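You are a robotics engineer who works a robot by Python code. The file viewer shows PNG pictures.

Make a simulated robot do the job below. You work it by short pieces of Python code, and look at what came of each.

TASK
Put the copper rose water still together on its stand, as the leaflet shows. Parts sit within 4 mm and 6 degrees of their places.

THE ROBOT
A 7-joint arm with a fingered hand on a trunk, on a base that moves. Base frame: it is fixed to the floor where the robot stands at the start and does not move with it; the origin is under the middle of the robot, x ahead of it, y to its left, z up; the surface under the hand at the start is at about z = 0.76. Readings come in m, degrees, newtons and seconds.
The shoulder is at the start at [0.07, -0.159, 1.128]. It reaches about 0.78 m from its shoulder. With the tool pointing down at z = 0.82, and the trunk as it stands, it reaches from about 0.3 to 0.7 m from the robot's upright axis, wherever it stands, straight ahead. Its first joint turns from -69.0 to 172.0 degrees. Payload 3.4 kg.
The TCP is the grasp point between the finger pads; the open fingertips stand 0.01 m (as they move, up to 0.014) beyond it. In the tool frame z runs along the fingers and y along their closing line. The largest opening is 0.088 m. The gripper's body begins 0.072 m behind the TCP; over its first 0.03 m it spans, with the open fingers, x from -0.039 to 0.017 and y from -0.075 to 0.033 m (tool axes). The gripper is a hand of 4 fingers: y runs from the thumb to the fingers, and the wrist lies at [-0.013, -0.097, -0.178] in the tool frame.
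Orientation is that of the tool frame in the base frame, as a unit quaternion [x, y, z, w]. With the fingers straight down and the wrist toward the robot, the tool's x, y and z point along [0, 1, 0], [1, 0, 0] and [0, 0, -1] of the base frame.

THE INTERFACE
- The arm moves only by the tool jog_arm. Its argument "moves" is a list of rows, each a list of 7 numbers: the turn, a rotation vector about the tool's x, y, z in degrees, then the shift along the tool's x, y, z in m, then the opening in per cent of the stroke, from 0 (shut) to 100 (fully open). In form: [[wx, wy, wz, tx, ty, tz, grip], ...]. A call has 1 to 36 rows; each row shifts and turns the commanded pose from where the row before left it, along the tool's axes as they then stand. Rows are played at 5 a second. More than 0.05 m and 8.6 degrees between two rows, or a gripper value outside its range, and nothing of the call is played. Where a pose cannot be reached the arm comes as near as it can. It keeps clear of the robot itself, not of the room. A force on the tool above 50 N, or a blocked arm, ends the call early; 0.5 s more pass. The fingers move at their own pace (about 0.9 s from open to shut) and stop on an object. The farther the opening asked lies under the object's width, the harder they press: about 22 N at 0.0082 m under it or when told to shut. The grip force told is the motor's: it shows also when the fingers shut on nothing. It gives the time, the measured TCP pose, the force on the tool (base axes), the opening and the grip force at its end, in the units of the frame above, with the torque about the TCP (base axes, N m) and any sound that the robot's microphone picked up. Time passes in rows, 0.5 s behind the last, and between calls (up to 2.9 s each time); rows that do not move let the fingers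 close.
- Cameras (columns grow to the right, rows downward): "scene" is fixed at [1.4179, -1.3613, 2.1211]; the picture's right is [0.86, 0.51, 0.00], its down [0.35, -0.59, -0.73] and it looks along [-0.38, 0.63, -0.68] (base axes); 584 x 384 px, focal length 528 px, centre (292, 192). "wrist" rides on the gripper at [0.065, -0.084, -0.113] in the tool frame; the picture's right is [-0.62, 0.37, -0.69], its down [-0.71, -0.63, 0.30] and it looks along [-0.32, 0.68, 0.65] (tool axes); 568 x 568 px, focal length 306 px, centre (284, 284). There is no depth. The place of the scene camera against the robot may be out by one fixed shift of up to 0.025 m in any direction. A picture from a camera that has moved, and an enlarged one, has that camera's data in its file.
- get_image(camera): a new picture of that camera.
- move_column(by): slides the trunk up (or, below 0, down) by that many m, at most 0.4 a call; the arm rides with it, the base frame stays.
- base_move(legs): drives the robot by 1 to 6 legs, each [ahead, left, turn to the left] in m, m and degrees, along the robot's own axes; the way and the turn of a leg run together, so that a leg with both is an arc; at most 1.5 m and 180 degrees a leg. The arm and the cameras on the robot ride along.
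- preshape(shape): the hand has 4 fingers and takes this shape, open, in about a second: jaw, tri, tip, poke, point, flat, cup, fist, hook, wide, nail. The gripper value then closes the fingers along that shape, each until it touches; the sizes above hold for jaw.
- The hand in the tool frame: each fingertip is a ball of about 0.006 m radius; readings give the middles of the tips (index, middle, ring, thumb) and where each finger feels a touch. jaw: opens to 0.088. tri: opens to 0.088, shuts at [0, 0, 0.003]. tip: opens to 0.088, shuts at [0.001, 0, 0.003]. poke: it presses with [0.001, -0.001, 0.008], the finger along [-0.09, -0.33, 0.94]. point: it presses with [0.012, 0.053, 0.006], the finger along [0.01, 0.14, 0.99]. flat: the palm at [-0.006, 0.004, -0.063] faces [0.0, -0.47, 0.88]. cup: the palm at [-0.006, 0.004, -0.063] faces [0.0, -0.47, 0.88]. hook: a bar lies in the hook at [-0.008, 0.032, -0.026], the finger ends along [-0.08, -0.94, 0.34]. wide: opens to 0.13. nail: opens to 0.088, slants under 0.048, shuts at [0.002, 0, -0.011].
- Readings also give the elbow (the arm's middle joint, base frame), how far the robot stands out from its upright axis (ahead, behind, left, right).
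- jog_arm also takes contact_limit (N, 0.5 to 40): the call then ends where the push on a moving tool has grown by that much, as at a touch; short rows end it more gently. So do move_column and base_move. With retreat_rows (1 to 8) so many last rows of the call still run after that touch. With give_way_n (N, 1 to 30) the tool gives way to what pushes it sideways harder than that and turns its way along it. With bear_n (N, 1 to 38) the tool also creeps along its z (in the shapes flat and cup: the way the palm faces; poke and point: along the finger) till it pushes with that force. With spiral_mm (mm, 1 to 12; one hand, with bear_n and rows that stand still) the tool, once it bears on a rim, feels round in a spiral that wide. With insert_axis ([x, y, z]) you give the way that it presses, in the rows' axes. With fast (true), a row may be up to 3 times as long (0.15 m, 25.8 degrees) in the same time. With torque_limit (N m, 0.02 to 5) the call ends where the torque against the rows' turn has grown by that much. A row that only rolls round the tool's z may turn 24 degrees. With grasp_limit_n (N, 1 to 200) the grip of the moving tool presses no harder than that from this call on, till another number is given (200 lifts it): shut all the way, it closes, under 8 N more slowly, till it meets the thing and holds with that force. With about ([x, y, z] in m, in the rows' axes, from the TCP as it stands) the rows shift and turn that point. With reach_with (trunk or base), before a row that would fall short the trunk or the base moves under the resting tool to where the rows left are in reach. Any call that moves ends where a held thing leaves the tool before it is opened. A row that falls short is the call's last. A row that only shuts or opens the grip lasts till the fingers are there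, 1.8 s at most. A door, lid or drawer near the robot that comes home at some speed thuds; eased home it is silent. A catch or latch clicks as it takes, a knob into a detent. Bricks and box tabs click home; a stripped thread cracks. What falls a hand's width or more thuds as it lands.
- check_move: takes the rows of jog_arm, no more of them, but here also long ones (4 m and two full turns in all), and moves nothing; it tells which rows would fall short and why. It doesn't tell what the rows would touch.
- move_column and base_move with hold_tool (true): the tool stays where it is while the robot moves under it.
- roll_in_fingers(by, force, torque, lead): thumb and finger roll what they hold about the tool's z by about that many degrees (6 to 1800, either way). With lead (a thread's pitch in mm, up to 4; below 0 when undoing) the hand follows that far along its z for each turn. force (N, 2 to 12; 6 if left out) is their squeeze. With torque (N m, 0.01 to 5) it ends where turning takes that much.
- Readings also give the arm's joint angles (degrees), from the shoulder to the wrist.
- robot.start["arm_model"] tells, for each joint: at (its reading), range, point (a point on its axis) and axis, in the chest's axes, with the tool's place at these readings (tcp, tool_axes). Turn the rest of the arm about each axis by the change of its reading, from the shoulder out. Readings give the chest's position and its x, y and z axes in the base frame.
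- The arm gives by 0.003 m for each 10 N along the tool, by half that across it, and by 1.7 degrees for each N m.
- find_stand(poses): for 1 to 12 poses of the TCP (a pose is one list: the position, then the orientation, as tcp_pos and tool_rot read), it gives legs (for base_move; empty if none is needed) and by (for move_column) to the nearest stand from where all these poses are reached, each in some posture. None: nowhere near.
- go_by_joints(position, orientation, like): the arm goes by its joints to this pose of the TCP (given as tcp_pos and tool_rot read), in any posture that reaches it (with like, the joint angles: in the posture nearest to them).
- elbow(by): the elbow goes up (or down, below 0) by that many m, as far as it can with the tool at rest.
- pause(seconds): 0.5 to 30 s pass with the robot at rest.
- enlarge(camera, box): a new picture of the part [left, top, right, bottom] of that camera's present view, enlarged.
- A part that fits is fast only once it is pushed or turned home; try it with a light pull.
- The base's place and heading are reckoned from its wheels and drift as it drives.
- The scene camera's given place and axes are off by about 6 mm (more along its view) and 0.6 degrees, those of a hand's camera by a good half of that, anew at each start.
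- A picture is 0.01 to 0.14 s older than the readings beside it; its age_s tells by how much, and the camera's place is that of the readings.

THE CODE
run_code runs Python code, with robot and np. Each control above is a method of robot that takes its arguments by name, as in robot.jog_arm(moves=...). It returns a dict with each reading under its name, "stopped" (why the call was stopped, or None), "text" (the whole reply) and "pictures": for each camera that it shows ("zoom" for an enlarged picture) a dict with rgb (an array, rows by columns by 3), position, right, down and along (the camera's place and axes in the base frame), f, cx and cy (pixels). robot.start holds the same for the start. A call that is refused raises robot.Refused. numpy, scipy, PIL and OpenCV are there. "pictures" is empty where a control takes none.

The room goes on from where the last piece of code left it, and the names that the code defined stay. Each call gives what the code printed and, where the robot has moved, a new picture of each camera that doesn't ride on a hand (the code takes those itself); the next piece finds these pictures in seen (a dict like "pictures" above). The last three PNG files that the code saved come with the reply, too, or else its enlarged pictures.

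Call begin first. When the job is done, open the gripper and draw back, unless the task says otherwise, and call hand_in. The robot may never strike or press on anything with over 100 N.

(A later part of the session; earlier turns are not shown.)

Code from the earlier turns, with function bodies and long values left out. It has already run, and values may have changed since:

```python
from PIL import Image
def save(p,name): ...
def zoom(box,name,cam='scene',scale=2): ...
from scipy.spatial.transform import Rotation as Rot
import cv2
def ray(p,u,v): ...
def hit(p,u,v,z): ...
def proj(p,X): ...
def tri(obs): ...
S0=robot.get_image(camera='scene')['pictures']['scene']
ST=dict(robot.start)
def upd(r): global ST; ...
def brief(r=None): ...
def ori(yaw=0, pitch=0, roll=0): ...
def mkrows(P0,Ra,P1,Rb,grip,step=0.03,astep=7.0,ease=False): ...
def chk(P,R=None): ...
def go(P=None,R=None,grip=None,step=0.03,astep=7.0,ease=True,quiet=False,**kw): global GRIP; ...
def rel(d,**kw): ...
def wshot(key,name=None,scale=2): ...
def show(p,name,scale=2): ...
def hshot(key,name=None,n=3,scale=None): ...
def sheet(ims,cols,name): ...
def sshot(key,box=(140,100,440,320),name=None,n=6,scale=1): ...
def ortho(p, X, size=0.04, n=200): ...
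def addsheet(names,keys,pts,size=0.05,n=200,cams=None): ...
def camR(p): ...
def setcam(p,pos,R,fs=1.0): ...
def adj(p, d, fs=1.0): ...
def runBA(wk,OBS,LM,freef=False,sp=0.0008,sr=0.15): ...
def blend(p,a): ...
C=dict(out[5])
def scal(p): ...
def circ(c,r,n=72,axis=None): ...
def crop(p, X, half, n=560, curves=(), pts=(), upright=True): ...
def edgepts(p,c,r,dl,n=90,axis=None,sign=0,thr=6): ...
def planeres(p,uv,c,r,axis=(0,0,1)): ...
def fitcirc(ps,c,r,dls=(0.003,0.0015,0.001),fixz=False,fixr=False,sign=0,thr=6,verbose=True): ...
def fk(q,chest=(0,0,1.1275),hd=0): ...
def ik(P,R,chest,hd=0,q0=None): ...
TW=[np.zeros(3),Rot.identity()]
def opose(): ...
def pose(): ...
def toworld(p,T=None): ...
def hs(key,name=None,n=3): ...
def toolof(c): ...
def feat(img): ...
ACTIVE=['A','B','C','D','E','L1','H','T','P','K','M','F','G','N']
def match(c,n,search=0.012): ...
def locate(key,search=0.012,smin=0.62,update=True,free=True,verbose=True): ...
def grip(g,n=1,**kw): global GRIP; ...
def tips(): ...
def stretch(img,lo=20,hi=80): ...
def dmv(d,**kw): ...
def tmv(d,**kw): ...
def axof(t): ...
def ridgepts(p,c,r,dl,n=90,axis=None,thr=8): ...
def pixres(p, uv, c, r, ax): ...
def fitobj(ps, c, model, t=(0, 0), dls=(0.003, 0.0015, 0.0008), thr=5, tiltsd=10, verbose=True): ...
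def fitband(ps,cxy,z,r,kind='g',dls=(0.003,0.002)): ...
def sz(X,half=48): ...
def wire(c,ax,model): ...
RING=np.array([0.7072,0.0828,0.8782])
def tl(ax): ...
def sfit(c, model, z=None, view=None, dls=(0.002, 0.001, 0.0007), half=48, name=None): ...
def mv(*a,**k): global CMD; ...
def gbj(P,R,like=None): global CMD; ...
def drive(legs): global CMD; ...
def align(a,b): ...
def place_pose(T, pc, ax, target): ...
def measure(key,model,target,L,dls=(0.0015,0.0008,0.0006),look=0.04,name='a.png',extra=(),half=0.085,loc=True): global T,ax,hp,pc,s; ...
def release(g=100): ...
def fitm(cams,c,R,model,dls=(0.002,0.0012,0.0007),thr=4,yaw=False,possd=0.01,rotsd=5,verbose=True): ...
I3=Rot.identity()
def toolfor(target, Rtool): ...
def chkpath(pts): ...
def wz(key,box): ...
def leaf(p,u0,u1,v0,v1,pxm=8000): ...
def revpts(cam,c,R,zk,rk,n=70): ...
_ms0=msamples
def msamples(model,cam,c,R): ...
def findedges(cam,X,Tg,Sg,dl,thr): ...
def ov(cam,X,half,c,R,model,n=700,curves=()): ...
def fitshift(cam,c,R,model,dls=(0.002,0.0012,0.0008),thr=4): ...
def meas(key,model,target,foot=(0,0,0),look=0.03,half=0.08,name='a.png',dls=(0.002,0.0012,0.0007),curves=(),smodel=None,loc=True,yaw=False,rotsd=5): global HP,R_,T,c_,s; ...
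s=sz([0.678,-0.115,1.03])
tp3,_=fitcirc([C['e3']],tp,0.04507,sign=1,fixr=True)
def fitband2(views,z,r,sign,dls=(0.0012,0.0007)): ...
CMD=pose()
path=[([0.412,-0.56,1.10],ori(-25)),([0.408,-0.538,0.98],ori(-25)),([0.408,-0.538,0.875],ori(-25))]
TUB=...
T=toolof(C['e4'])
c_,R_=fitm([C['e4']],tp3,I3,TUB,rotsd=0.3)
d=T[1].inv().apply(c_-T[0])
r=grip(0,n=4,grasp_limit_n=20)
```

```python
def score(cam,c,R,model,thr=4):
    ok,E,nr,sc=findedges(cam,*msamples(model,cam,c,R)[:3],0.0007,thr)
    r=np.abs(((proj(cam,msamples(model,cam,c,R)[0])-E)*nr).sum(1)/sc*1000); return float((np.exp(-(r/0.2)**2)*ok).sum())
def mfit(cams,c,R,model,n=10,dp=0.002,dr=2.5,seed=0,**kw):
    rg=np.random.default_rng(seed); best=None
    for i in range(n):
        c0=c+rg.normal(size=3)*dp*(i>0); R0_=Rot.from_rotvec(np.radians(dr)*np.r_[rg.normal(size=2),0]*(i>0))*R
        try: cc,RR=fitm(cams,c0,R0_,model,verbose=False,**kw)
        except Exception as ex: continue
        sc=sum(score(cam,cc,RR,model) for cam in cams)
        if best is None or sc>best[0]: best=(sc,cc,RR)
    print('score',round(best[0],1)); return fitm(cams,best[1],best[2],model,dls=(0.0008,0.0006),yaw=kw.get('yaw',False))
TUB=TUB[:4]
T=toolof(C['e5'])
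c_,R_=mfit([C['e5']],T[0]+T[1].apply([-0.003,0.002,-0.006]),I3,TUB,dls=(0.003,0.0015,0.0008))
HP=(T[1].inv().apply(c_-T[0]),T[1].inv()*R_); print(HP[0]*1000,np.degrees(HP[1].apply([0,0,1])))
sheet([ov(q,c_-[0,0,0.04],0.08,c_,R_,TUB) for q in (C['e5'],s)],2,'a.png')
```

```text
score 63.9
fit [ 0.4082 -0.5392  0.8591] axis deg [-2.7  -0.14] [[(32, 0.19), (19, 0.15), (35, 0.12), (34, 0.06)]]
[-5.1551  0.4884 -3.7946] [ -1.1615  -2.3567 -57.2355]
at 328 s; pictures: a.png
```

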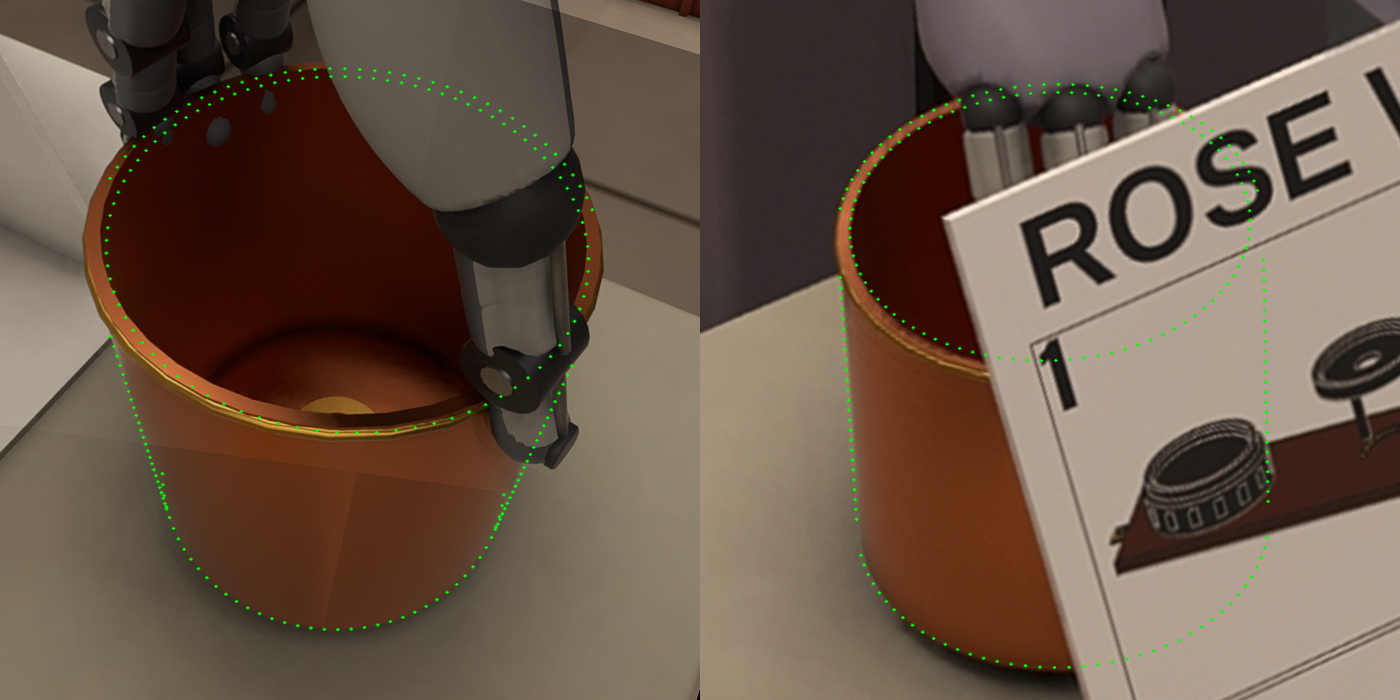

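```python
_ms1=_ms0
def _ms0(model,cam,c,R):
    m=model[0]
    if m[0]=='circ' and not isinstance(m[4],str):
        X,Tg,S_,I_=_ms1([m[:4]+('all',)],cam,c,R); a=np.abs(np.linspace(-180,180,len(X),endpoint=False)); k=(a>=m[4][0])&(a<=m[4][1]); return X[k],Tg[k],S_[k],I_[k]
    return _ms1(model,cam,c,R)
TUB=[('circ',0,0.04507,1,(50,180)),('cyl',-0.015,-0.088,0.0479),('circ',-0.0933,0.0479,0,'near')]
c_,R_=mfit([C['e5']],T[0]+T[1].apply([-0.004,0.002,-0.005]),I3,TUB,dls=(0.003,0.0015,0.0008),n=12)
HP=(T[1].inv().apply(c_-T[0]),T[1].inv()*R_); print(HP[0]*1000,np.degrees(HP[1].apply([0,0,1])))
sheet([ov(q,c_-[0,0,0.04],0.08,c_,R_,TUB+[('circ',0,0.04507,1,'near')]) for q in (C['e5'],s)],2,'a.png')
```

```text
score 54.2
fit [ 0.4095 -0.5403  0.8612] axis deg [-1.67 -1.28] [[(30, 0.04), (28, 0.27), (36, 0.12)]]
[-5.5848  2.1061 -5.9369] [ -1.7617  -0.9425 -57.2609]
at 328 s; pictures: a.png
```

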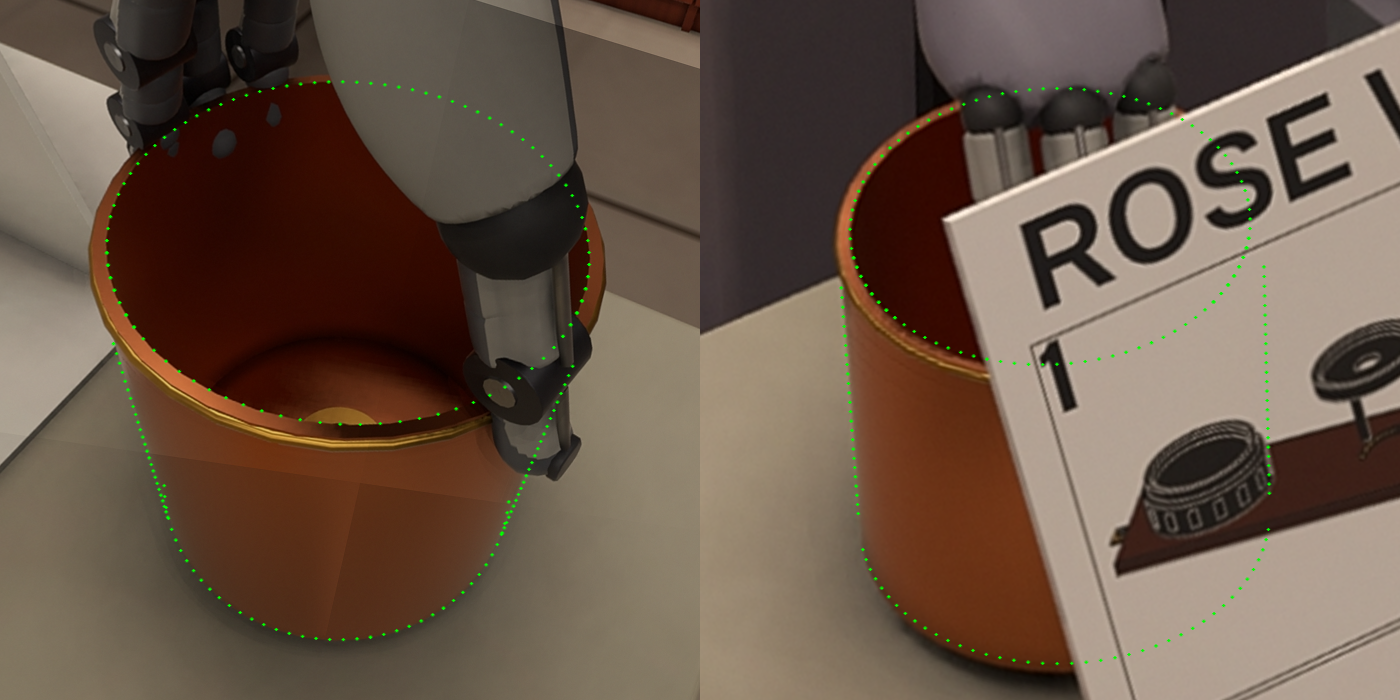

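```python
hp0=HP
r=upd(robot.pause(seconds=8)); tips(); print(r['mean force'])
e=meas('e6',TUB,c_,look=-0.03,loc=False,smodel=[],dls=(0.0012,0.0008))
```

```text
open 0.0841 gf 20.1 [[5.3, 52.4, 1.1], [-8.8, 51.2, 3.3], [-23.2, 48.6, 0.4], [0.3, -50.4, 1.5]] {'touch': [[0.0053, 0.0476, -0.0087], [-0.0092, 0.0482, 0.0029], [-0.0213, 0.0452, 0.0003], [0.0006, -0.0443, -0.0068]]}
[0.01, -0.05, -2.45]
fit [ 0.409  -0.5397  0.8611] axis deg [-1.93 -1.66] [[(35, 0.06), (39, 0.36), (33, 0.15)]]
scene-wrist mm [0. 0. 0.]
foot-target mm [-0.48  0.55 -0.08] in tool [-5.3  1.4 -5.9] [-2.21 -1.02]
at 336 s; pictures: scene, a.png
```

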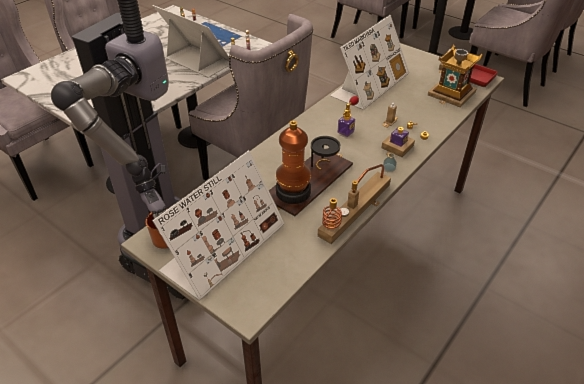

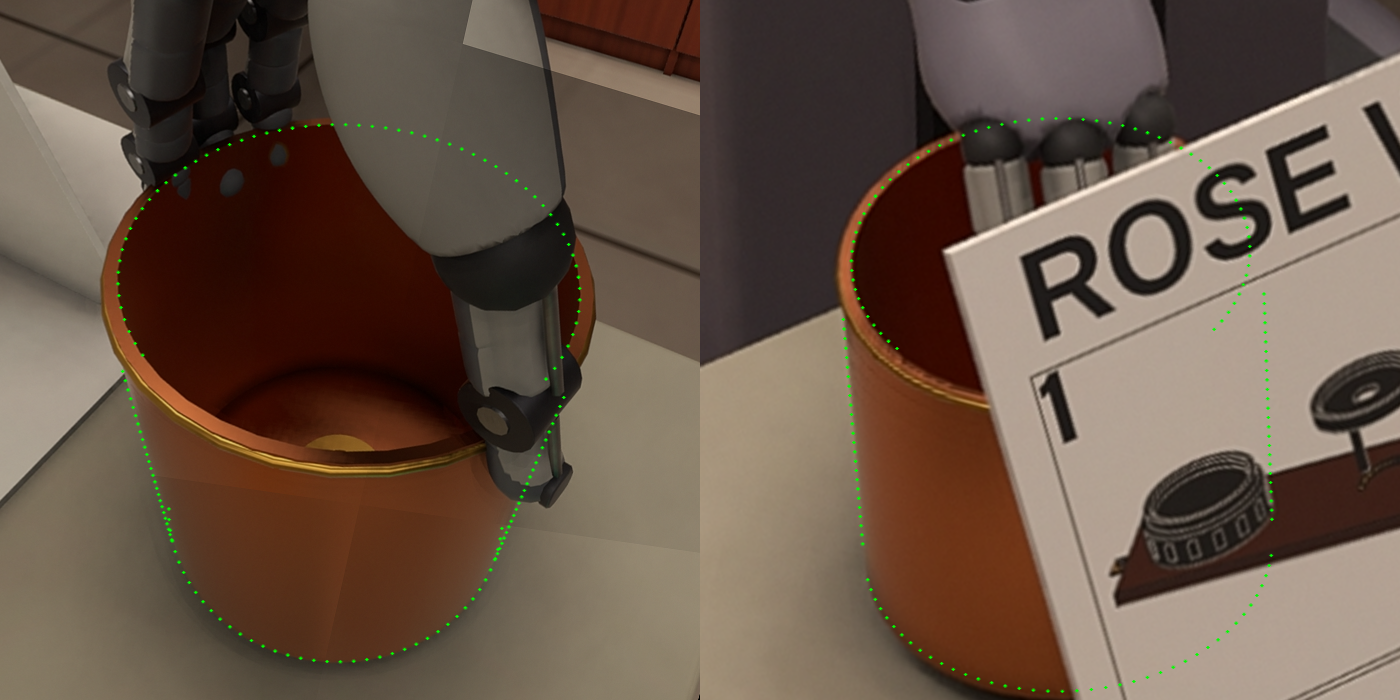

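```python
CMD=T
Pt,Rt=toolfor([0.41,-0.53,0.94],ori(-25))
assert chkpath([(Pt,Rt)]); mv(Pt,Rt,step=0.015)
drive([[0.02,0.30,0]]); tips(); print(pose()[0],ST['elbow'])
Pt,Rt=toolfor([0.50,0.06,1.0],ori(0))
path=[([0.45,-0.12,0.97],ori(-15)),(Pt,Rt)]
assert chkpath(path)
for P,R in path: mv(P,R,step=0.02,hold=2)
print(ST['elbow'])
hs('e7','a.png'); locate('e7',search=0.02); CMD=toolof(C['e7'])
```

```text
t 338.1 world [ 0.4111 -0.5237  0.933 ] err [ 0.3  1.1 -0.9] deg 0.4 F [0.1, 0.2, -2.7] T [0.0, 0.0, 0.01] open 0.084 gf 19.8 q [160, 42, -24, 124, 37, 23, -63] stop None
    ['touch: [[0.0034, 0.0482, -0.0084], [-0.0084, 0.0475, 0.0037], [-0.0209, 0.0453, 0.0002], [0.0013, -0.045, -0.0068]]', "joints allow a turn about the tool's z of: [350.0, -200.0]"]
base [0.0176, 0.1465, -1.0] None [0.473, 0.257, 0.257, 0.428]
open 0.0842 gf 19.6 [[5.2, 50.9, 0.9], [-8.9, 51.2, 2.9], [-23.4, 48.5, 1.3], [-0.6, -51.4, 1.3]] {'touch': [[0.0056, 0.0462, -0.0077], [-0.0091, 0.0484, 0.0046], [-0.0208, 0.0459, 0.0004], [-0.0005, -0.0458, -0.0064]]}
[ 0.4277 -0.238   0.9323] [0.1782, -0.2069, 1.3601]
t 343.5 world [ 0.4494 -0.1189  0.9716] err [-0.6  1.1  1.6] deg 0.19 F [0.15, 0.24, -2.21] T [0.02, 0.01, 0.03] open 0.0841 gf 19.7 q [159, 32, -8, 133, 42, 26, -60] stop None
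    ['touch: [[0.005, 0.0474, -0.0084], [-0.01, 0.0479, 0.0043], [-0.0217, 0.0463, 0.0019], [0.0011, -0.045, -0.0065]]', "joints allow a turn about the tool's z of: [340.0, -220.0]"]
t 346.6 world [0.4982 0.0683 0.9947] err [-0.3  3.2  0.8] deg 0.23 F [0.02, 0.01, -2.62] T [-0.01, 0.01, 0.0] open 0.0842 gf 20.0 q [151, 2, 17, 122, 72, 19, -66] stop None
    ['touch: [[0.005, 0.047, -0.0077], [-0.0088, 0.0478, 0.005], [-0.0221, 0.0453, 0.0012], [0.0008, -0.0444, -0.0065]]', "joints allow a turn about the tool's z of: [330.0, -220.0]"]
[0.2487, -0.0131, 1.4087]
matches {'A': (0.68, [np.float64(-0.4), np.float64(-9.1)]), 'D': (0.67, [np.float64(0.1), np.float64(-10.5)]), 'L1': (0.8, [np.float64(-2.2), np.float64(-8.6)]), 'H': (0.69, [np.float64(0.1), np.float64(-8.8)]), 'P': (0.69, [np.float64(0.5), np.float64(-11.3)]), 'F': (0.68, [np.float64(1.5), np.float64(-10.5)])}
shift mm [0.15 6.74] yaw 0.353 noise [-0.01 -0.01 -0.  ] [ 0.02 -0.07  0.05] res {'A': 1.0, 'D': 0.7, 'L1': 0.2, 'H': 0.7, 'P': 0.5, 'F': 1.0}
at 347 s; pictures: scene, a.png
```

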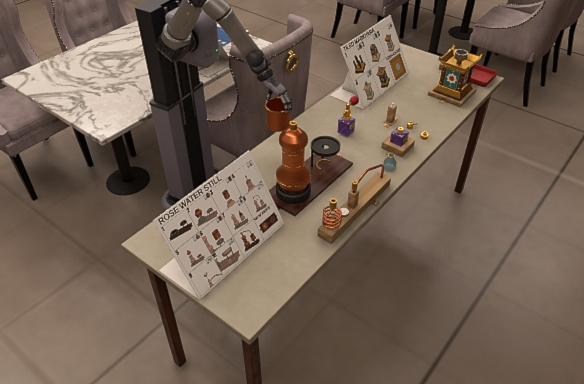

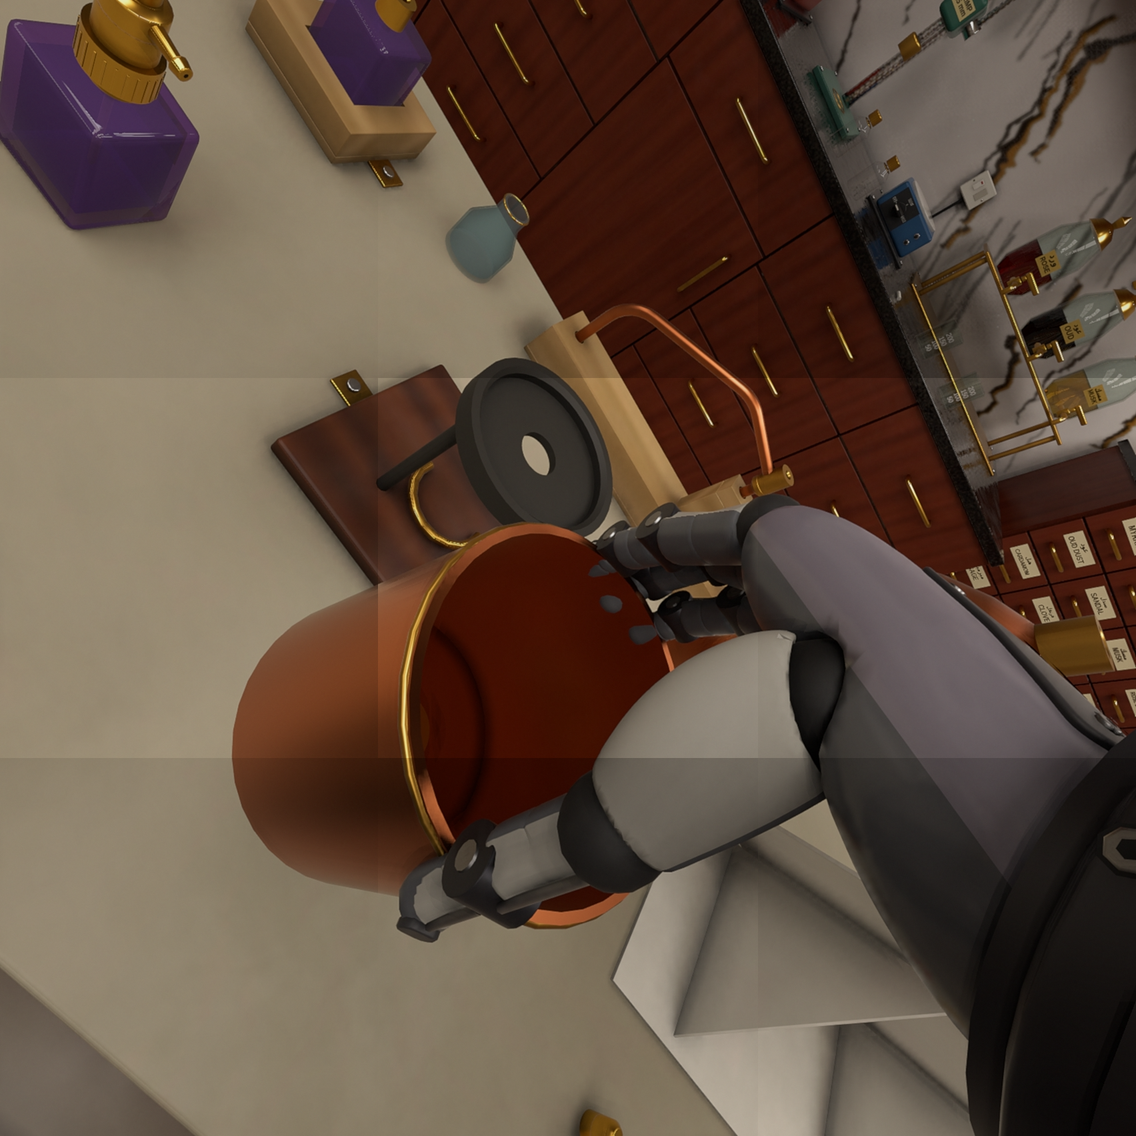

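```python
TL=0.0933
Pt,Rt=toolfor(RING+[0,0,TL+0.012],ori(0))
path=[([Pt[0]-0.02,Pt[1],1.0],Rt),(Pt,Rt)]
assert chkpath(path)
for P,R in path: mv(P,R,step=0.02,hold=3)
ACTIVE.remove('H')
TUB=[('circ',0,0.04507,1,(50,180)),('cyl',-0.015,-0.088,0.0478),('circ',-0.0933,0.0478,0,'near')]
e=meas('e8',TUB,RING,foot=(0,0,-TL),look=0.045,curves=[circ(RING,0.0523)],dls=(0.0015,0.001,0.0007))
c2,R2=fitm([s,C['e8']],c_,R_,TUB); print((c2+R2.apply([0,0,-TL])-RING)*1000)
```

```text
t 350.3 world [0.6852 0.0851 1.0008] err [-0.5 -2.8  0.8] deg 0.46 F [0.37, 0.24, -2.45] T [0.01, 0.01, 0.01] open 0.0841 gf 20.0 q [118, 8, 33, 65, 113, 36, -131] stop None
    ['touch: [[0.0046, 0.0471, -0.0087], [-0.0086, 0.0476, 0.0042], [-0.021, 0.0456, 0.001], [0.0006, -0.0458, -0.0065]]', "joints allow a turn about the tool's z of: [60.0, -20.0]"]
t 351.3 world [0.7064 0.0866 0.9773] err [ 0.8 -1.3 -0.1] deg 0.46 F [0.54, -0.01, -2.61] T [0.0, -0.04, 0.0] open 0.0841 gf 20.0 q [111, 6, 35, 55, 114, 37, -136] stop None
    ['touch: [[0.0049, 0.047, -0.008], [-0.0093, 0.0482, 0.0038], [-0.0211, 0.0453, 0.0007], [0.0014, -0.0461, -0.0059]]', "joints allow a turn about the tool's z of: [40.0, -20.0]"]
lm ['A', 'D', 'F']
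fit [0.707  0.0826 0.9827] axis deg [-0.18 -1.13] [[(31, 0.05), (42, 0.14), (40, 0.16)]]
shiftfit n 142 med 0.22
scene-wrist mm [-0.26 -0.4  -0.34]
foot-target mm [-0.16  1.23 10.85] in tool [-5.2  1.4 -5.3] [-3.41 -1.37]
fit [0.7065 0.0827 0.9823] axis deg [-0.56 -1.  ] [[(54, 0.15), (49, 0.2), (41, 0.81)], [(33, 0.26), (44, 0.14), (39, 0.2)]]
[ 0.1807  1.5078 10.8575]
at 351 s; pictures: scene, a.png
```

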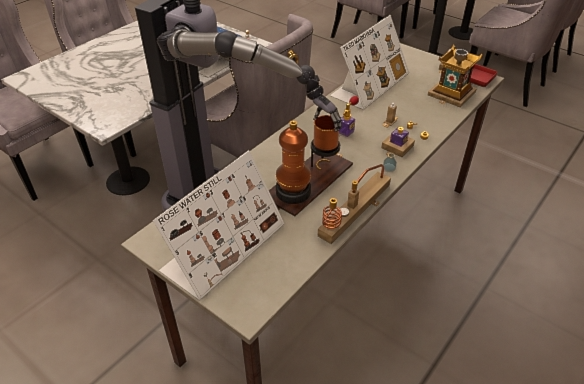

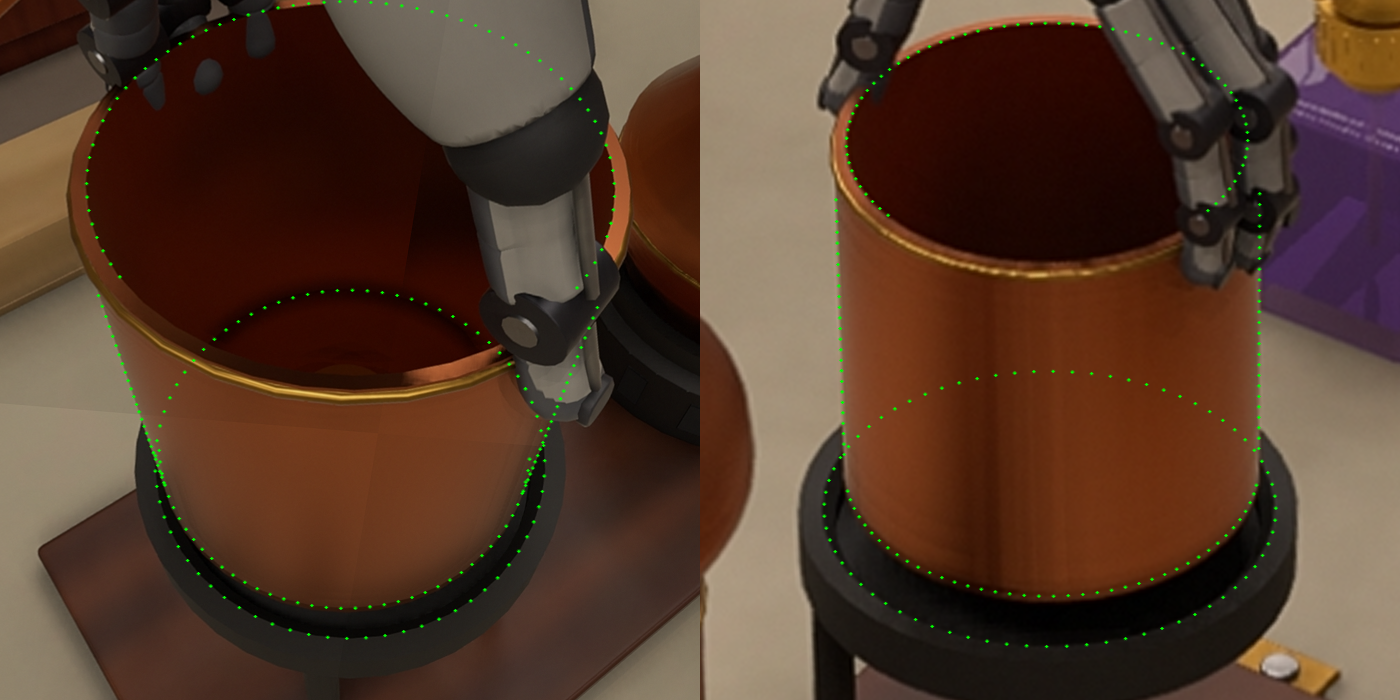

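```python
Pt,Rt=toolfor(RING+[0,0,TL+0.004],T[1]); mv(Pt,Rt,frm=T,step=0.004,hold=2)
r=dmv([0,0,-0.02],step=0.0015,ease=False,contact_limit=4.5)
print(upd(robot.pause(seconds=1))['mean force'])
TUBS=[(0,0.04507,1)]
e=meas('e9',TUB[:2],RING,foot=(0,0,-TL),look=0.045,dls=(0.0015,0.001,0.0007))
tq=sfit([RING[0],RING[1],0.9628],TUBS,view=s)
```

```text
t 352.2 world [0.7059 0.0873 0.9706] err [ 0.2 -0.4  0.7] deg 0.08 F [-0.44, 0.14, -2.49] T [-0.01, -0.01, 0.01] open 0.0841 gf 19.7 q [110, 5, 34, 55, 113, 37, -136] stop None
    ['touch: [[0.005, 0.0468, -0.008], [-0.0088, 0.0476, 0.0047], [-0.0206, 0.0461, 0.0013], [0.0013, -0.0458, -0.0059]]', "joints allow a turn about the tool's z of: [40.0, -20.0]"]
t 355.2 world [0.7051 0.0865 0.9604] err [-0.6 -1.2 10.5] deg 0.33 F [0.0, 0.0, -1.3] T [-0.03, -0.03, 0.0] open 0.0841 gf 19.9 q [110, 4, 31, 54, 115, 35, -136] stop stopped in row 12: the force on the tool changed by as much as was asked; the commanded pose now lies on the row's line, as far along as the tool got
    ['touch: [[0.0054, 0.047, -0.008], [-0.0086, 0.0484, 0.0045], [-0.0208, 0.0463, 0.0009], [0.0013, -0.0459, -0.0062]]', "joints allow a turn about the tool's z of: [40.0, -20.0]", "stopped in row 12: the force on the tool changed by as much as was asked; the commanded pose now lies on the row's line, as far along as the tool got"]
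[0.24, 0.71, -1.22]
lm ['A', 'D', 'F']
fit [0.7066 0.083  0.9648] axis deg [-0.12  0.08] [[(32, 0.05), (42, 0.04)]]
shiftfit n 98 med 0.11
scene-wrist mm [ 0.11 -0.35 -0.52]
foot-target mm [-0.28 -0.24 -7.18] in tool [-5.2  1.4 -5.2] [-3.45 -1.3 ]
sfit [0.7058 0.0843] [(71, 0.03)]
at 356 s; pictures: scene, a.png
```

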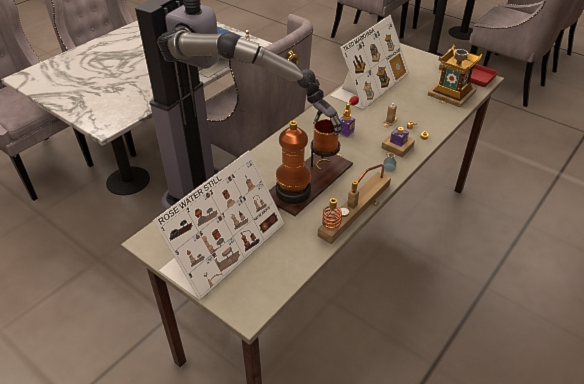

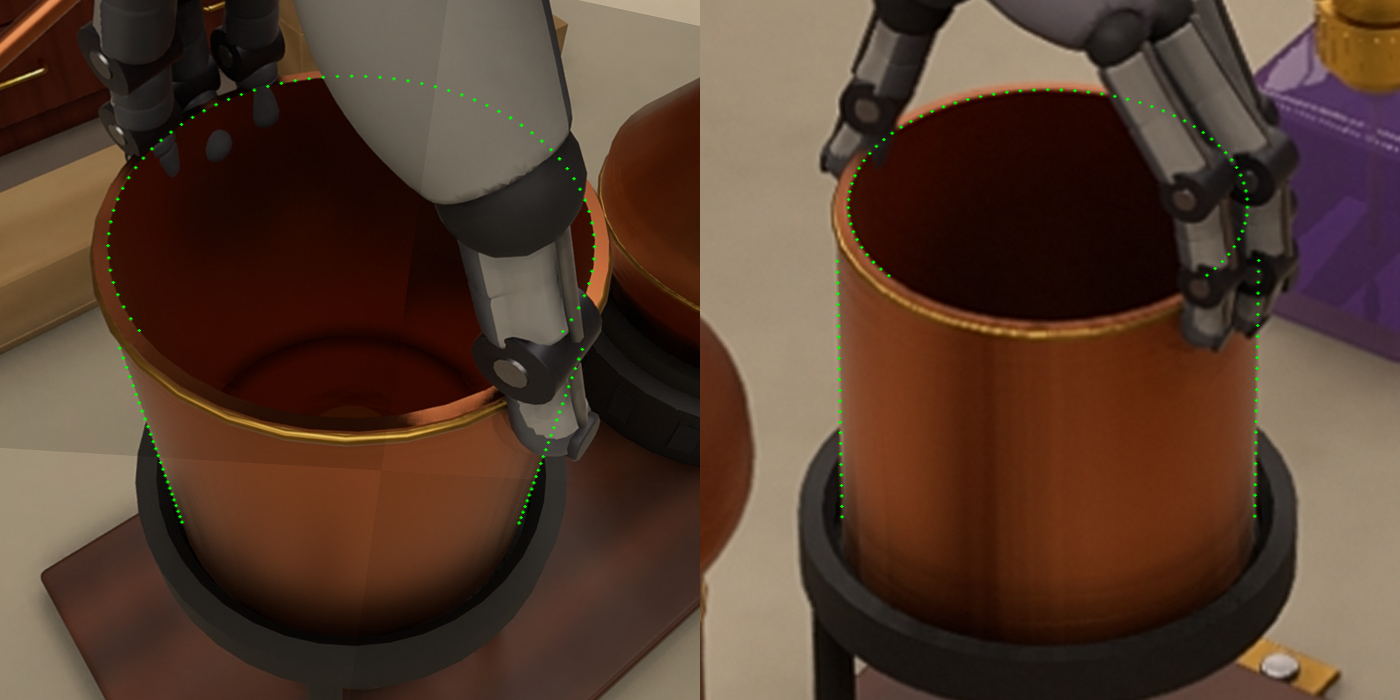

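```python
dmv([0,0,-0.0007],hold=3)
release(90)
dmv([0,0,0.025],step=0.005,contact_limit=2.5); tips()
P=[0.66,0.07,1.06]; R=ori(0,-18); assert chkpath([(P,R)]); mv(P,R,step=0.02,hold=3)
hs('e10'); locate('e10',free=False); s=sz(RING+[0,0,0.05])
TUB2=[('circ',0,0.04507,1,'all'),('circ',-0.0825,0.0076,1,'all'),('cyl',-0.015,-0.08,0.0478)]
tubq,Rq=fitm([C['e10'],s],[0.707,0.083,0.9638],I3,TUB2,rotsd=0.5)
sheet([ov(q,RING+[0,0,0.05],0.08,tubq,Rq,TUB2) for q in (C['e10'],s)],2,'a.png')
for n,(k,u,v) in dict(l1=('d2',648,906),l2=('d2',775,838),l3=('d2',692,1053),l4=('d1',577,872),l5=('d1',688,946),cabR=('d3',450,320),herb=('d3',693,459),back=('d3',768,1045)).items(): print(n,hit(C[k],u*1.5,v*1.5,0))
print('seat corner',tri([(C['d2'],724*1.5,1018*1.5),(C['a1'],748*1.5,1040*1.5)]),tri([(C['a1'],832*1.5,882*1.5),(C['a2'],805*1.5,875*1.5)]))
```

```text
t 357.1 world [0.705  0.0867 0.9604] err [-0.   0.2  0.7] deg 0.0 F [0.21, 0.26, -0.22] T [0.0, 0.0, -0.01] open 0.0842 gf 20.2 q [110, 4, 31, 54, 115, 35, -136] stop None
    ['touch: [[0.0046, 0.0463, -0.0083], [-0.0089, 0.048, 0.0038], [-0.0207, 0.0463, 0.0012], [0.0009, -0.0458, -0.006]]', "joints allow a turn about the tool's z of: [40.0, -20.0]"]
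open 0.1181 gf 0.0 [[6.3, 64.4, -6.5], [-9.1, 64.0, -6.0], [-23.0, 64.9, -9.2], [0.8, -65.6, -7.0]] {}
t 362.6 world [0.7052 0.0874 0.9833] err [ 0.2  0.9 -1.4] deg 0.2 F [-0.7, 0.4, 0.5] T [0.03, -0.02, -0.01] open 0.1181 gf 0.1 q [112, 4, 33, 55, 116, 38, -137] stop None
    ["joints allow a turn about the tool's z of: [40.0, -20.0]"]
open 0.1181 gf 0.1 [[6.3, 64.4, -6.5], [-9.1, 64.0, -6.0], [-23.0, 64.9, -9.2], [0.8, -65.6, -7.0]] {}
t 364.6 world [0.6578 0.0716 1.0578] err [-2.2  1.6 -2.2] deg 0.46 F [-0.11, 0.07, -0.11] T [-0.01, -0.01, -0.01] open 0.1181 gf 0.1 q [116, 10, 44, 48, 128, 64, -153] stop None
    ["joints allow a turn about the tool's z of: [40.0, -10.0]"]
matches {'A': (0.8, [np.float64(-1.7), np.float64(-1.0)]), 'C': (0.73, [np.float64(-2.2), np.float64(-0.6)]), 'D': (0.77, [np.float64(-1.9), np.float64(-1.4)]), 'L1': (0.85, [np.float64(-1.8), np.float64(0.0)]), 'F': (0.78, [np.float64(-2.3), np.float64(-1.4)])}
shift mm [0.31 0.28] yaw 0.014 noise [ 0.29 -0.57 -0.47] [ 0.09  0.06 -0.01] res {'A': 0.5, 'C': 0.2, 'D': 0.1, 'L1': 0.4, 'F': 0.4}
fit [0.7047 0.0826 0.964 ] axis deg [-0.07  0.  ] [[(89, 0.21), (32, 0.07), (50, 0.22)], [(90, 0.06), (50, 0.1)]]
l1 [ 0.8093 -1.468   0.    ]
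l2 [ 1.1805 -1.5775  0.    ]
l3 [ 0.6946 -1.9246  0.    ]
l4 [ 0.7899 -1.4683  0.    ]
l5 [ 0.6796 -1.9236  0.    ]
cabR [ 1.9438 -1.0493  0.    ]
herb [ 2.0358 -2.0736  0.    ]
back [ 0.3185 -2.1768  0.    ]
seat corner (array([ 0.7948, -1.3942,  0.3802]), [array([-1.6, -4.1]), array([2.7, 2.9])]) (array([ 1.2057, -1.5531,  0.36  ]), [array([-0.1,  0.1]), array([ 0.1, -0.1])])
at 365 s; pictures: scene, a.png
```

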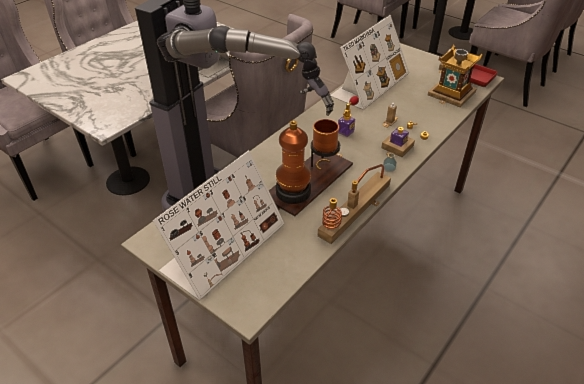

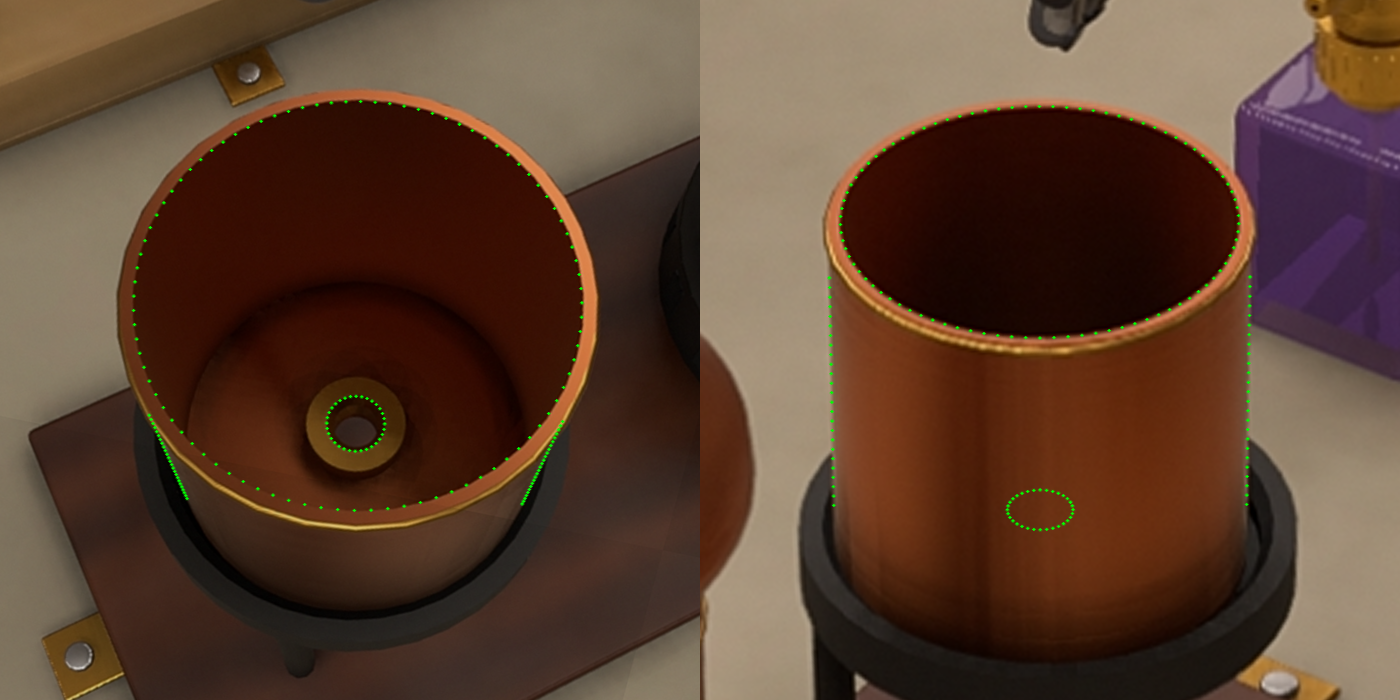

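```python
CMD=toolof(C['e10']); tubq[2]=0.964
TUBS=[(0,0.04507,1)]
tq=sfit(tubq,TUBS)
path=[([tq[0],tq[1]+0.003,1.0],ori(0)),([tq[0],tq[1]+0.003,0.975],ori(0))]
assert chkpath(path)
for P,R in path: mv(P,R,step=0.015,hold=2)
dmv([0,0,-0.0165],step=0.004,contact_limit=3,hold=2); tips(); tq=sfit(tq,TUBS)
r=grip(0,n=3,grasp_limit_n=6); tips(); tq=sfit(tq,TUBS); print(r.get('mean force'))
dmv([RING[0]-tq[0],RING[1]-tq[1],0.0003],hold=4); tq=sfit(tq,TUBS,name='a.png')
```

```text
sfit [0.7047 0.0826] [(90, 0.03)]
t 366.5 world [0.7054 0.0837 1.0008] err [ 0.7 -1.9  0.8] deg 0.37 F [0.22, 0.35, 0.03] T [-0.02, 0.01, 0.04] open 0.1181 gf 0.0 q [115, 8, 35, 58, 117, 36, -138] stop None
    ["joints allow a turn about the tool's z of: [50.0, -20.0]"]
t 367.4 world [0.7034 0.0846 0.9758] err [-1.3 -1.   0.8] deg 0.35 F [-0.15, -0.01, -0.07] T [-0.01, 0.02, -0.02] open 0.1181 gf 0.1 q [113, 7, 33, 58, 115, 34, -135] stop None
    ["joints allow a turn about the tool's z of: [50.0, -20.0]"]
t 369.4 world [0.7055 0.0831 0.9583] err [ 0.8 -2.5 -0.2] deg 0.35 F [0.01, 0.2, 0.02] T [0.01, -0.02, -0.01] open 0.1181 gf 0.0 q [111, 6, 32, 57, 114, 32, -134] stop None
    ["joints allow a turn about the tool's z of: [50.0, -20.0]"]
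open 0.1181 gf 0.0 [[6.3, 64.4, -6.5], [-9.1, 64.0, -6.0], [-23.0, 64.9, -9.2], [0.8, -65.6, -7.0]] {}
sfit [0.7046 0.0825] [(75, 0.03)]
open 0.0912 gf 6.1 [[4.2, 54.5, 0.2], [-9.0, 50.5, 2.8], [-22.4, 45.8, 0.0], [0.1, -51.9, -0.2]] {'touch': [[0.006, 0.0479, -0.0063], [-0.008, 0.0457, 0.0022], [-0.0211, 0.0427, -0.0005], [-0.0004, -0.0477, -0.0054]]}
sfit [0.7046 0.0825] [(68, 0.03)]
[0.44, -0.08, 0.9]
t 373.0 world [0.7077 0.0845 0.9598] err [ 0.4 -1.4  1. ] deg 0.24 F [-1.01, -0.6, 0.93] T [0.04, -0.02, 0.04] open 0.091 gf 5.5 q [110, 6, 33, 56, 114, 33, -134] stop None
    ['touch: [[0.0063, 0.0459, -0.0064], [-0.0086, 0.0454, 0.0032], [-0.0207, 0.0407, -0.0005], [-0.0004, -0.0471, -0.0061]]', "joints allow a turn about the tool's z of: [50.0, -20.0]"]
sfit [0.7062 0.0833] [(68, 0.02)]
at 373 s; pictures: scene, a.png
```

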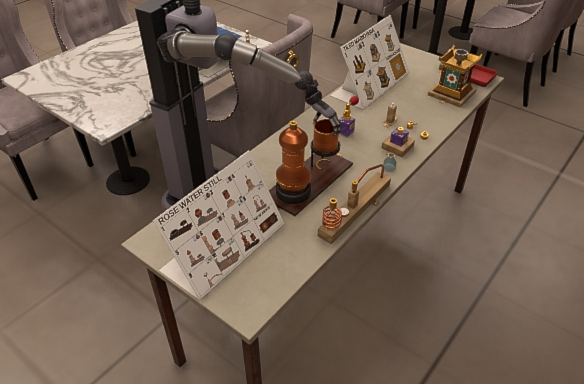

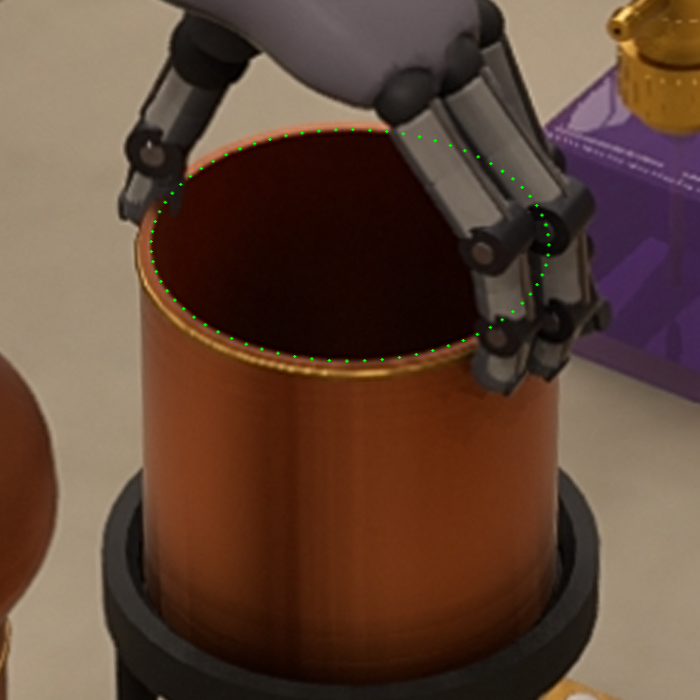

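```python
dmv([0.001,-0.0003,0],hold=4); tq=sfit(tq,TUBS)
grip(0,n=3,grasp_limit_n=3); tq=sfit(tq,TUBS)
grip(90); upd(robot.pause(seconds=1)); tips(); tq=sfit(tq,TUBS,name='a.png')
```

```text
t 374.0 world [0.7084 0.0862 0.9604] err [0.  0.5 1.6] deg 0.24 F [-0.61, -0.23, 0.4] T [0.02, -0.06, -0.02] open 0.091 gf 5.6 q [110, 6, 33, 56, 114, 33, -135] stop None
    ['touch: [[0.0055, 0.046, -0.0064], [-0.0091, 0.0462, 0.0023], [-0.0208, 0.0426, -0.0003], [0.0004, -0.0469, -0.0052]]', "joints allow a turn about the tool's z of: [50.0, -20.0]"]
sfit [0.7074 0.0838] [(68, 0.02)]
sfit [0.7074 0.0838] [(68, 0.02)]
open 0.1188 gf 0.0 [[5.7, 63.7, -7.4], [-8.7, 64.1, -6.4], [-22.1, 65.0, -8.8], [0.0, -64.7, -8.1]] {}
sfit [0.7072 0.0839] [(76, 0.03)]
at 377 s; pictures: scene, a.png
```

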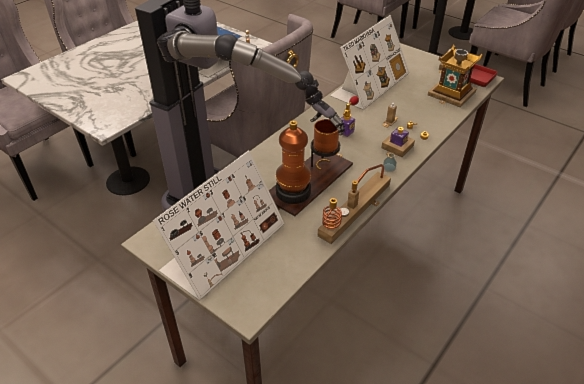

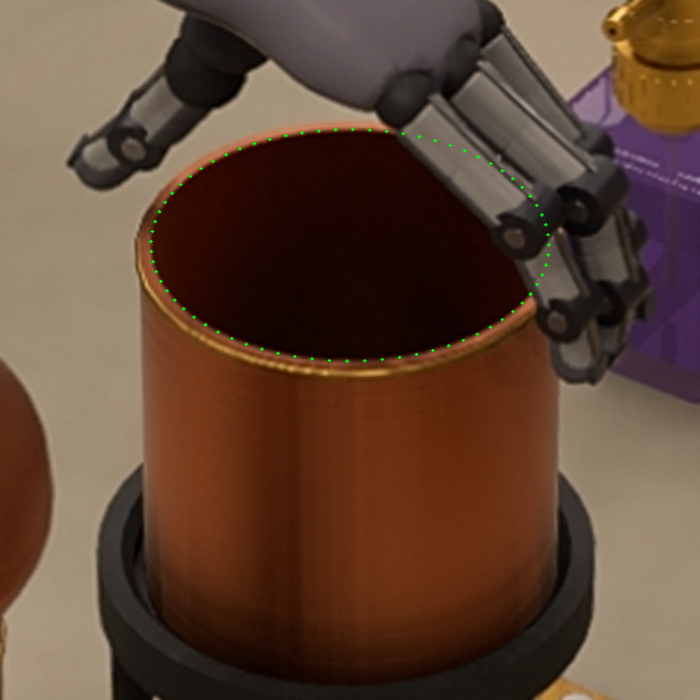

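```python
tubq=tq.copy()
dmv([0,0,0.025],step=0.005,contact_limit=2.5)
path=[([0.68,0.08,1.06],ori(0)),([0.52,0.03,1.17],ori(0))]
assert chkpath(path)
for P,R in path: mv(P,R,step=0.025)
upd(robot.preshape(shape='tri')); grip(60,grasp_limit_n=20)
gbj([0.48,0.0,1.19],ori(0,-5),like=[165,0,0,110,0,-35,0]); print(ST['stands out'])
print('marble corner',hit(S0,102,144,.75),hit(S0,3,80,.75),'chair leg',hit(S0,35,199,0))
S=scal(robot.get_image(camera='scene')['pictures']['scene'])
img=cv2.resize(np.asarray(S['rgb']),None,fx=2,fy=2,interpolation=cv2.INTER_CUBIC)
def foot(x,y,h):
    a=np.radians(h); Rz=np.array([[np.cos(a),-np.sin(a)],[np.sin(a),np.cos(a)]]); q=np.array([[.225,.222],[.225,-.222],[-.225,-.222],[-.225,.222]])@Rz.T+[x,y]; return np.c_[q,np.zeros(4)]
for w in [(0,-0.5,0),(-0.02,-0.95,-8),(0.4,-0.99,-8),(0.8,-1.045,-8),(1.33,-1.05,-8),(1.33,-0.25,172)]:
    cv2.polylines(img,[(proj(S,foot(*w))*2).astype(np.int32)],True,(0,255,0),1)
Image.fromarray(img).save('a.png'); tq=sfit(tq,TUBS)
```

```text
t 379.3 world [0.7086 0.0854 0.9855] err [ 0.3 -0.3  1.7] deg 0.35 F [0.2, -0.2, 0.4] T [-0.02, 0.0, 0.01] open 0.1188 gf 0.1 q [113, 7, 34, 56, 117, 35, -137] stop None
    ["joints allow a turn about the tool's z of: [50.0, -20.0]"]
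t 381.1 world [0.679  0.0789 1.0601] err [-1.  -1.1  0.1] deg 0.35 F [0.1, 0.2, 0.1] T [-0.04, 0.02, 0.01] open 0.1188 gf 0.0 q [126, 12, 36, 68, 116, 40, -136] stop None
    ["joints allow a turn about the tool's z of: [60.0, -20.0]"]
t 384.3 world [0.5201 0.0302 1.1692] err [ 0.1  0.2 -0.8] deg 0.35 F [-1.1, 0.7, -0.1] T [0.0, 0.02, 0.0] open 0.1188 gf 0.1 q [163, 29, 30, 109, 116, 46, -129] stop None
    ["joints allow a turn about the tool's z of: [130.0, -30.0]"]
gbj [0.4803 0.0007 1.1913] [151.3, 51.6, 55.4, 111.1, -76.9, -74.0, 52.1] [0.1894, -0.2233, 1.3378] None
[0.524, 0.257, 0.257, 0.44]
marble corner [-0.1706 -0.2671  0.75  ] [-0.9632 -0.15    0.75  ] chair leg [-0.991  -0.2407  0.    ]
sfit [0.7073 0.084 ] [(90, 0.04)]
at 391 s; pictures: scene, a.png
```

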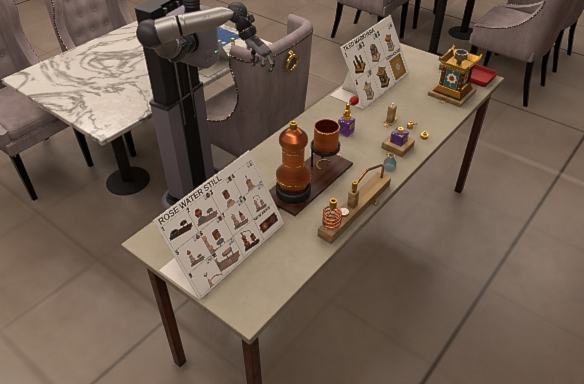

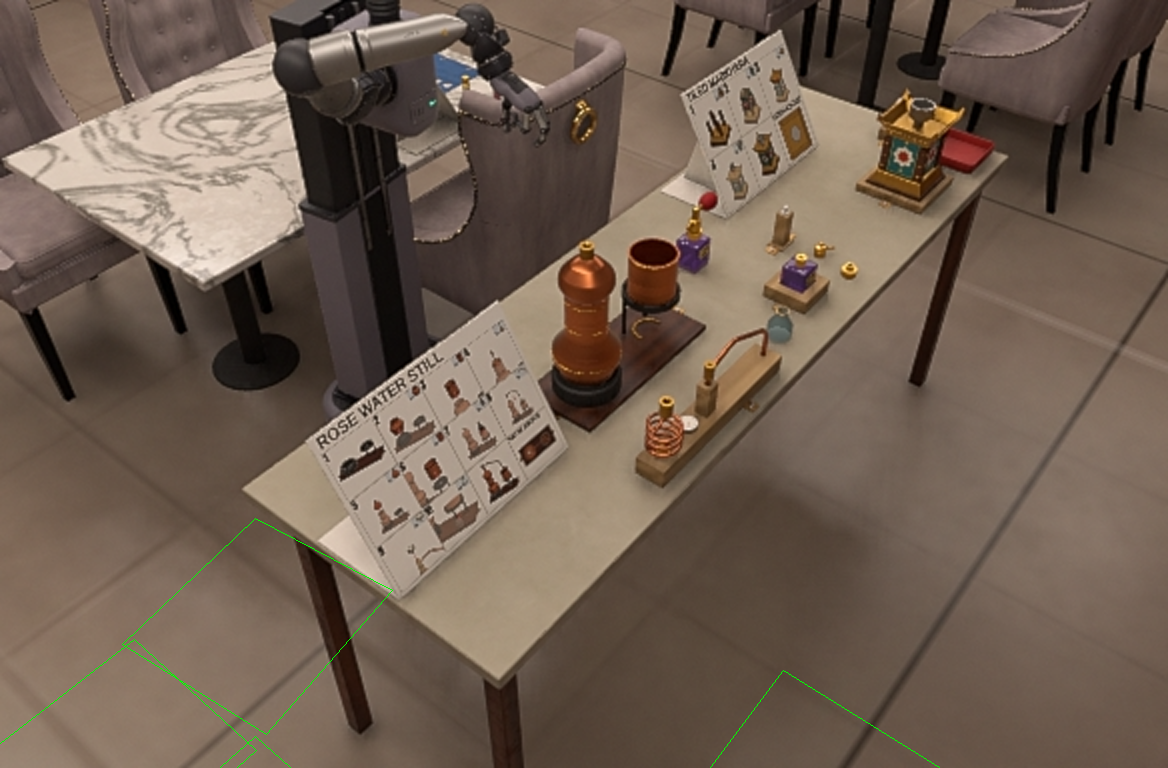

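```python
ped=hit(S,256/2,361/2,0.015); print('pedestal',ped)
for z in (0.6,0.65,0.7,0.75):
    a,b,c,d=[hit(S,u/2,v/2,z) for u,v in [(204,284),(5,160),(300,232),(275,45)]]
    e=(c-a)/np.linalg.norm(c-a); n=np.array([-e[1],e[0],0])
    print(z,'corner',a[:2],'other',b[:2],'edge dir',e[:2],'mid off',round(float(((a+b)/2-ped)@n),3),'far edge pt',c[:2])
print(ST['robot x, y, heading'],ST['chest position'],TW[0],TW[1].as_rotvec(degrees=True))
z=zoom([70,60,220,220],'a.png',scale=2)
```

```text
pedestal [-0.6459  0.1738  0.015 ]
0.6 corner [-0.3757 -0.1137] other [-1.2634  0.0165] edge dir [0.1773 0.9842] mid off 0.132 far edge pt [-0.3252  0.1664]
0.65 corner [-0.317  -0.1552] other [-1.1758 -0.0292] edge dir [0.1773 0.9842] mid off 0.052 far edge pt [-0.2682  0.1157]
0.7 corner [-0.2584 -0.1967] other [-1.0881 -0.075 ] edge dir [0.1773 0.9842] mid off -0.028 far edge pt [-0.2113  0.065 ]
0.75 corner [-0.1998 -0.2382] other [-1.0005 -0.1208] edge dir [0.1773 0.9842] mid off -0.108 far edge pt [-0.1543  0.0144]
[0.0176, 0.1467, -1.0] [0.0189, 0.1461, 1.1769] [ 0.0008 -0.0001  0.    ] [0.     0.     0.8897]
at 391 s; pictures: a.png
```

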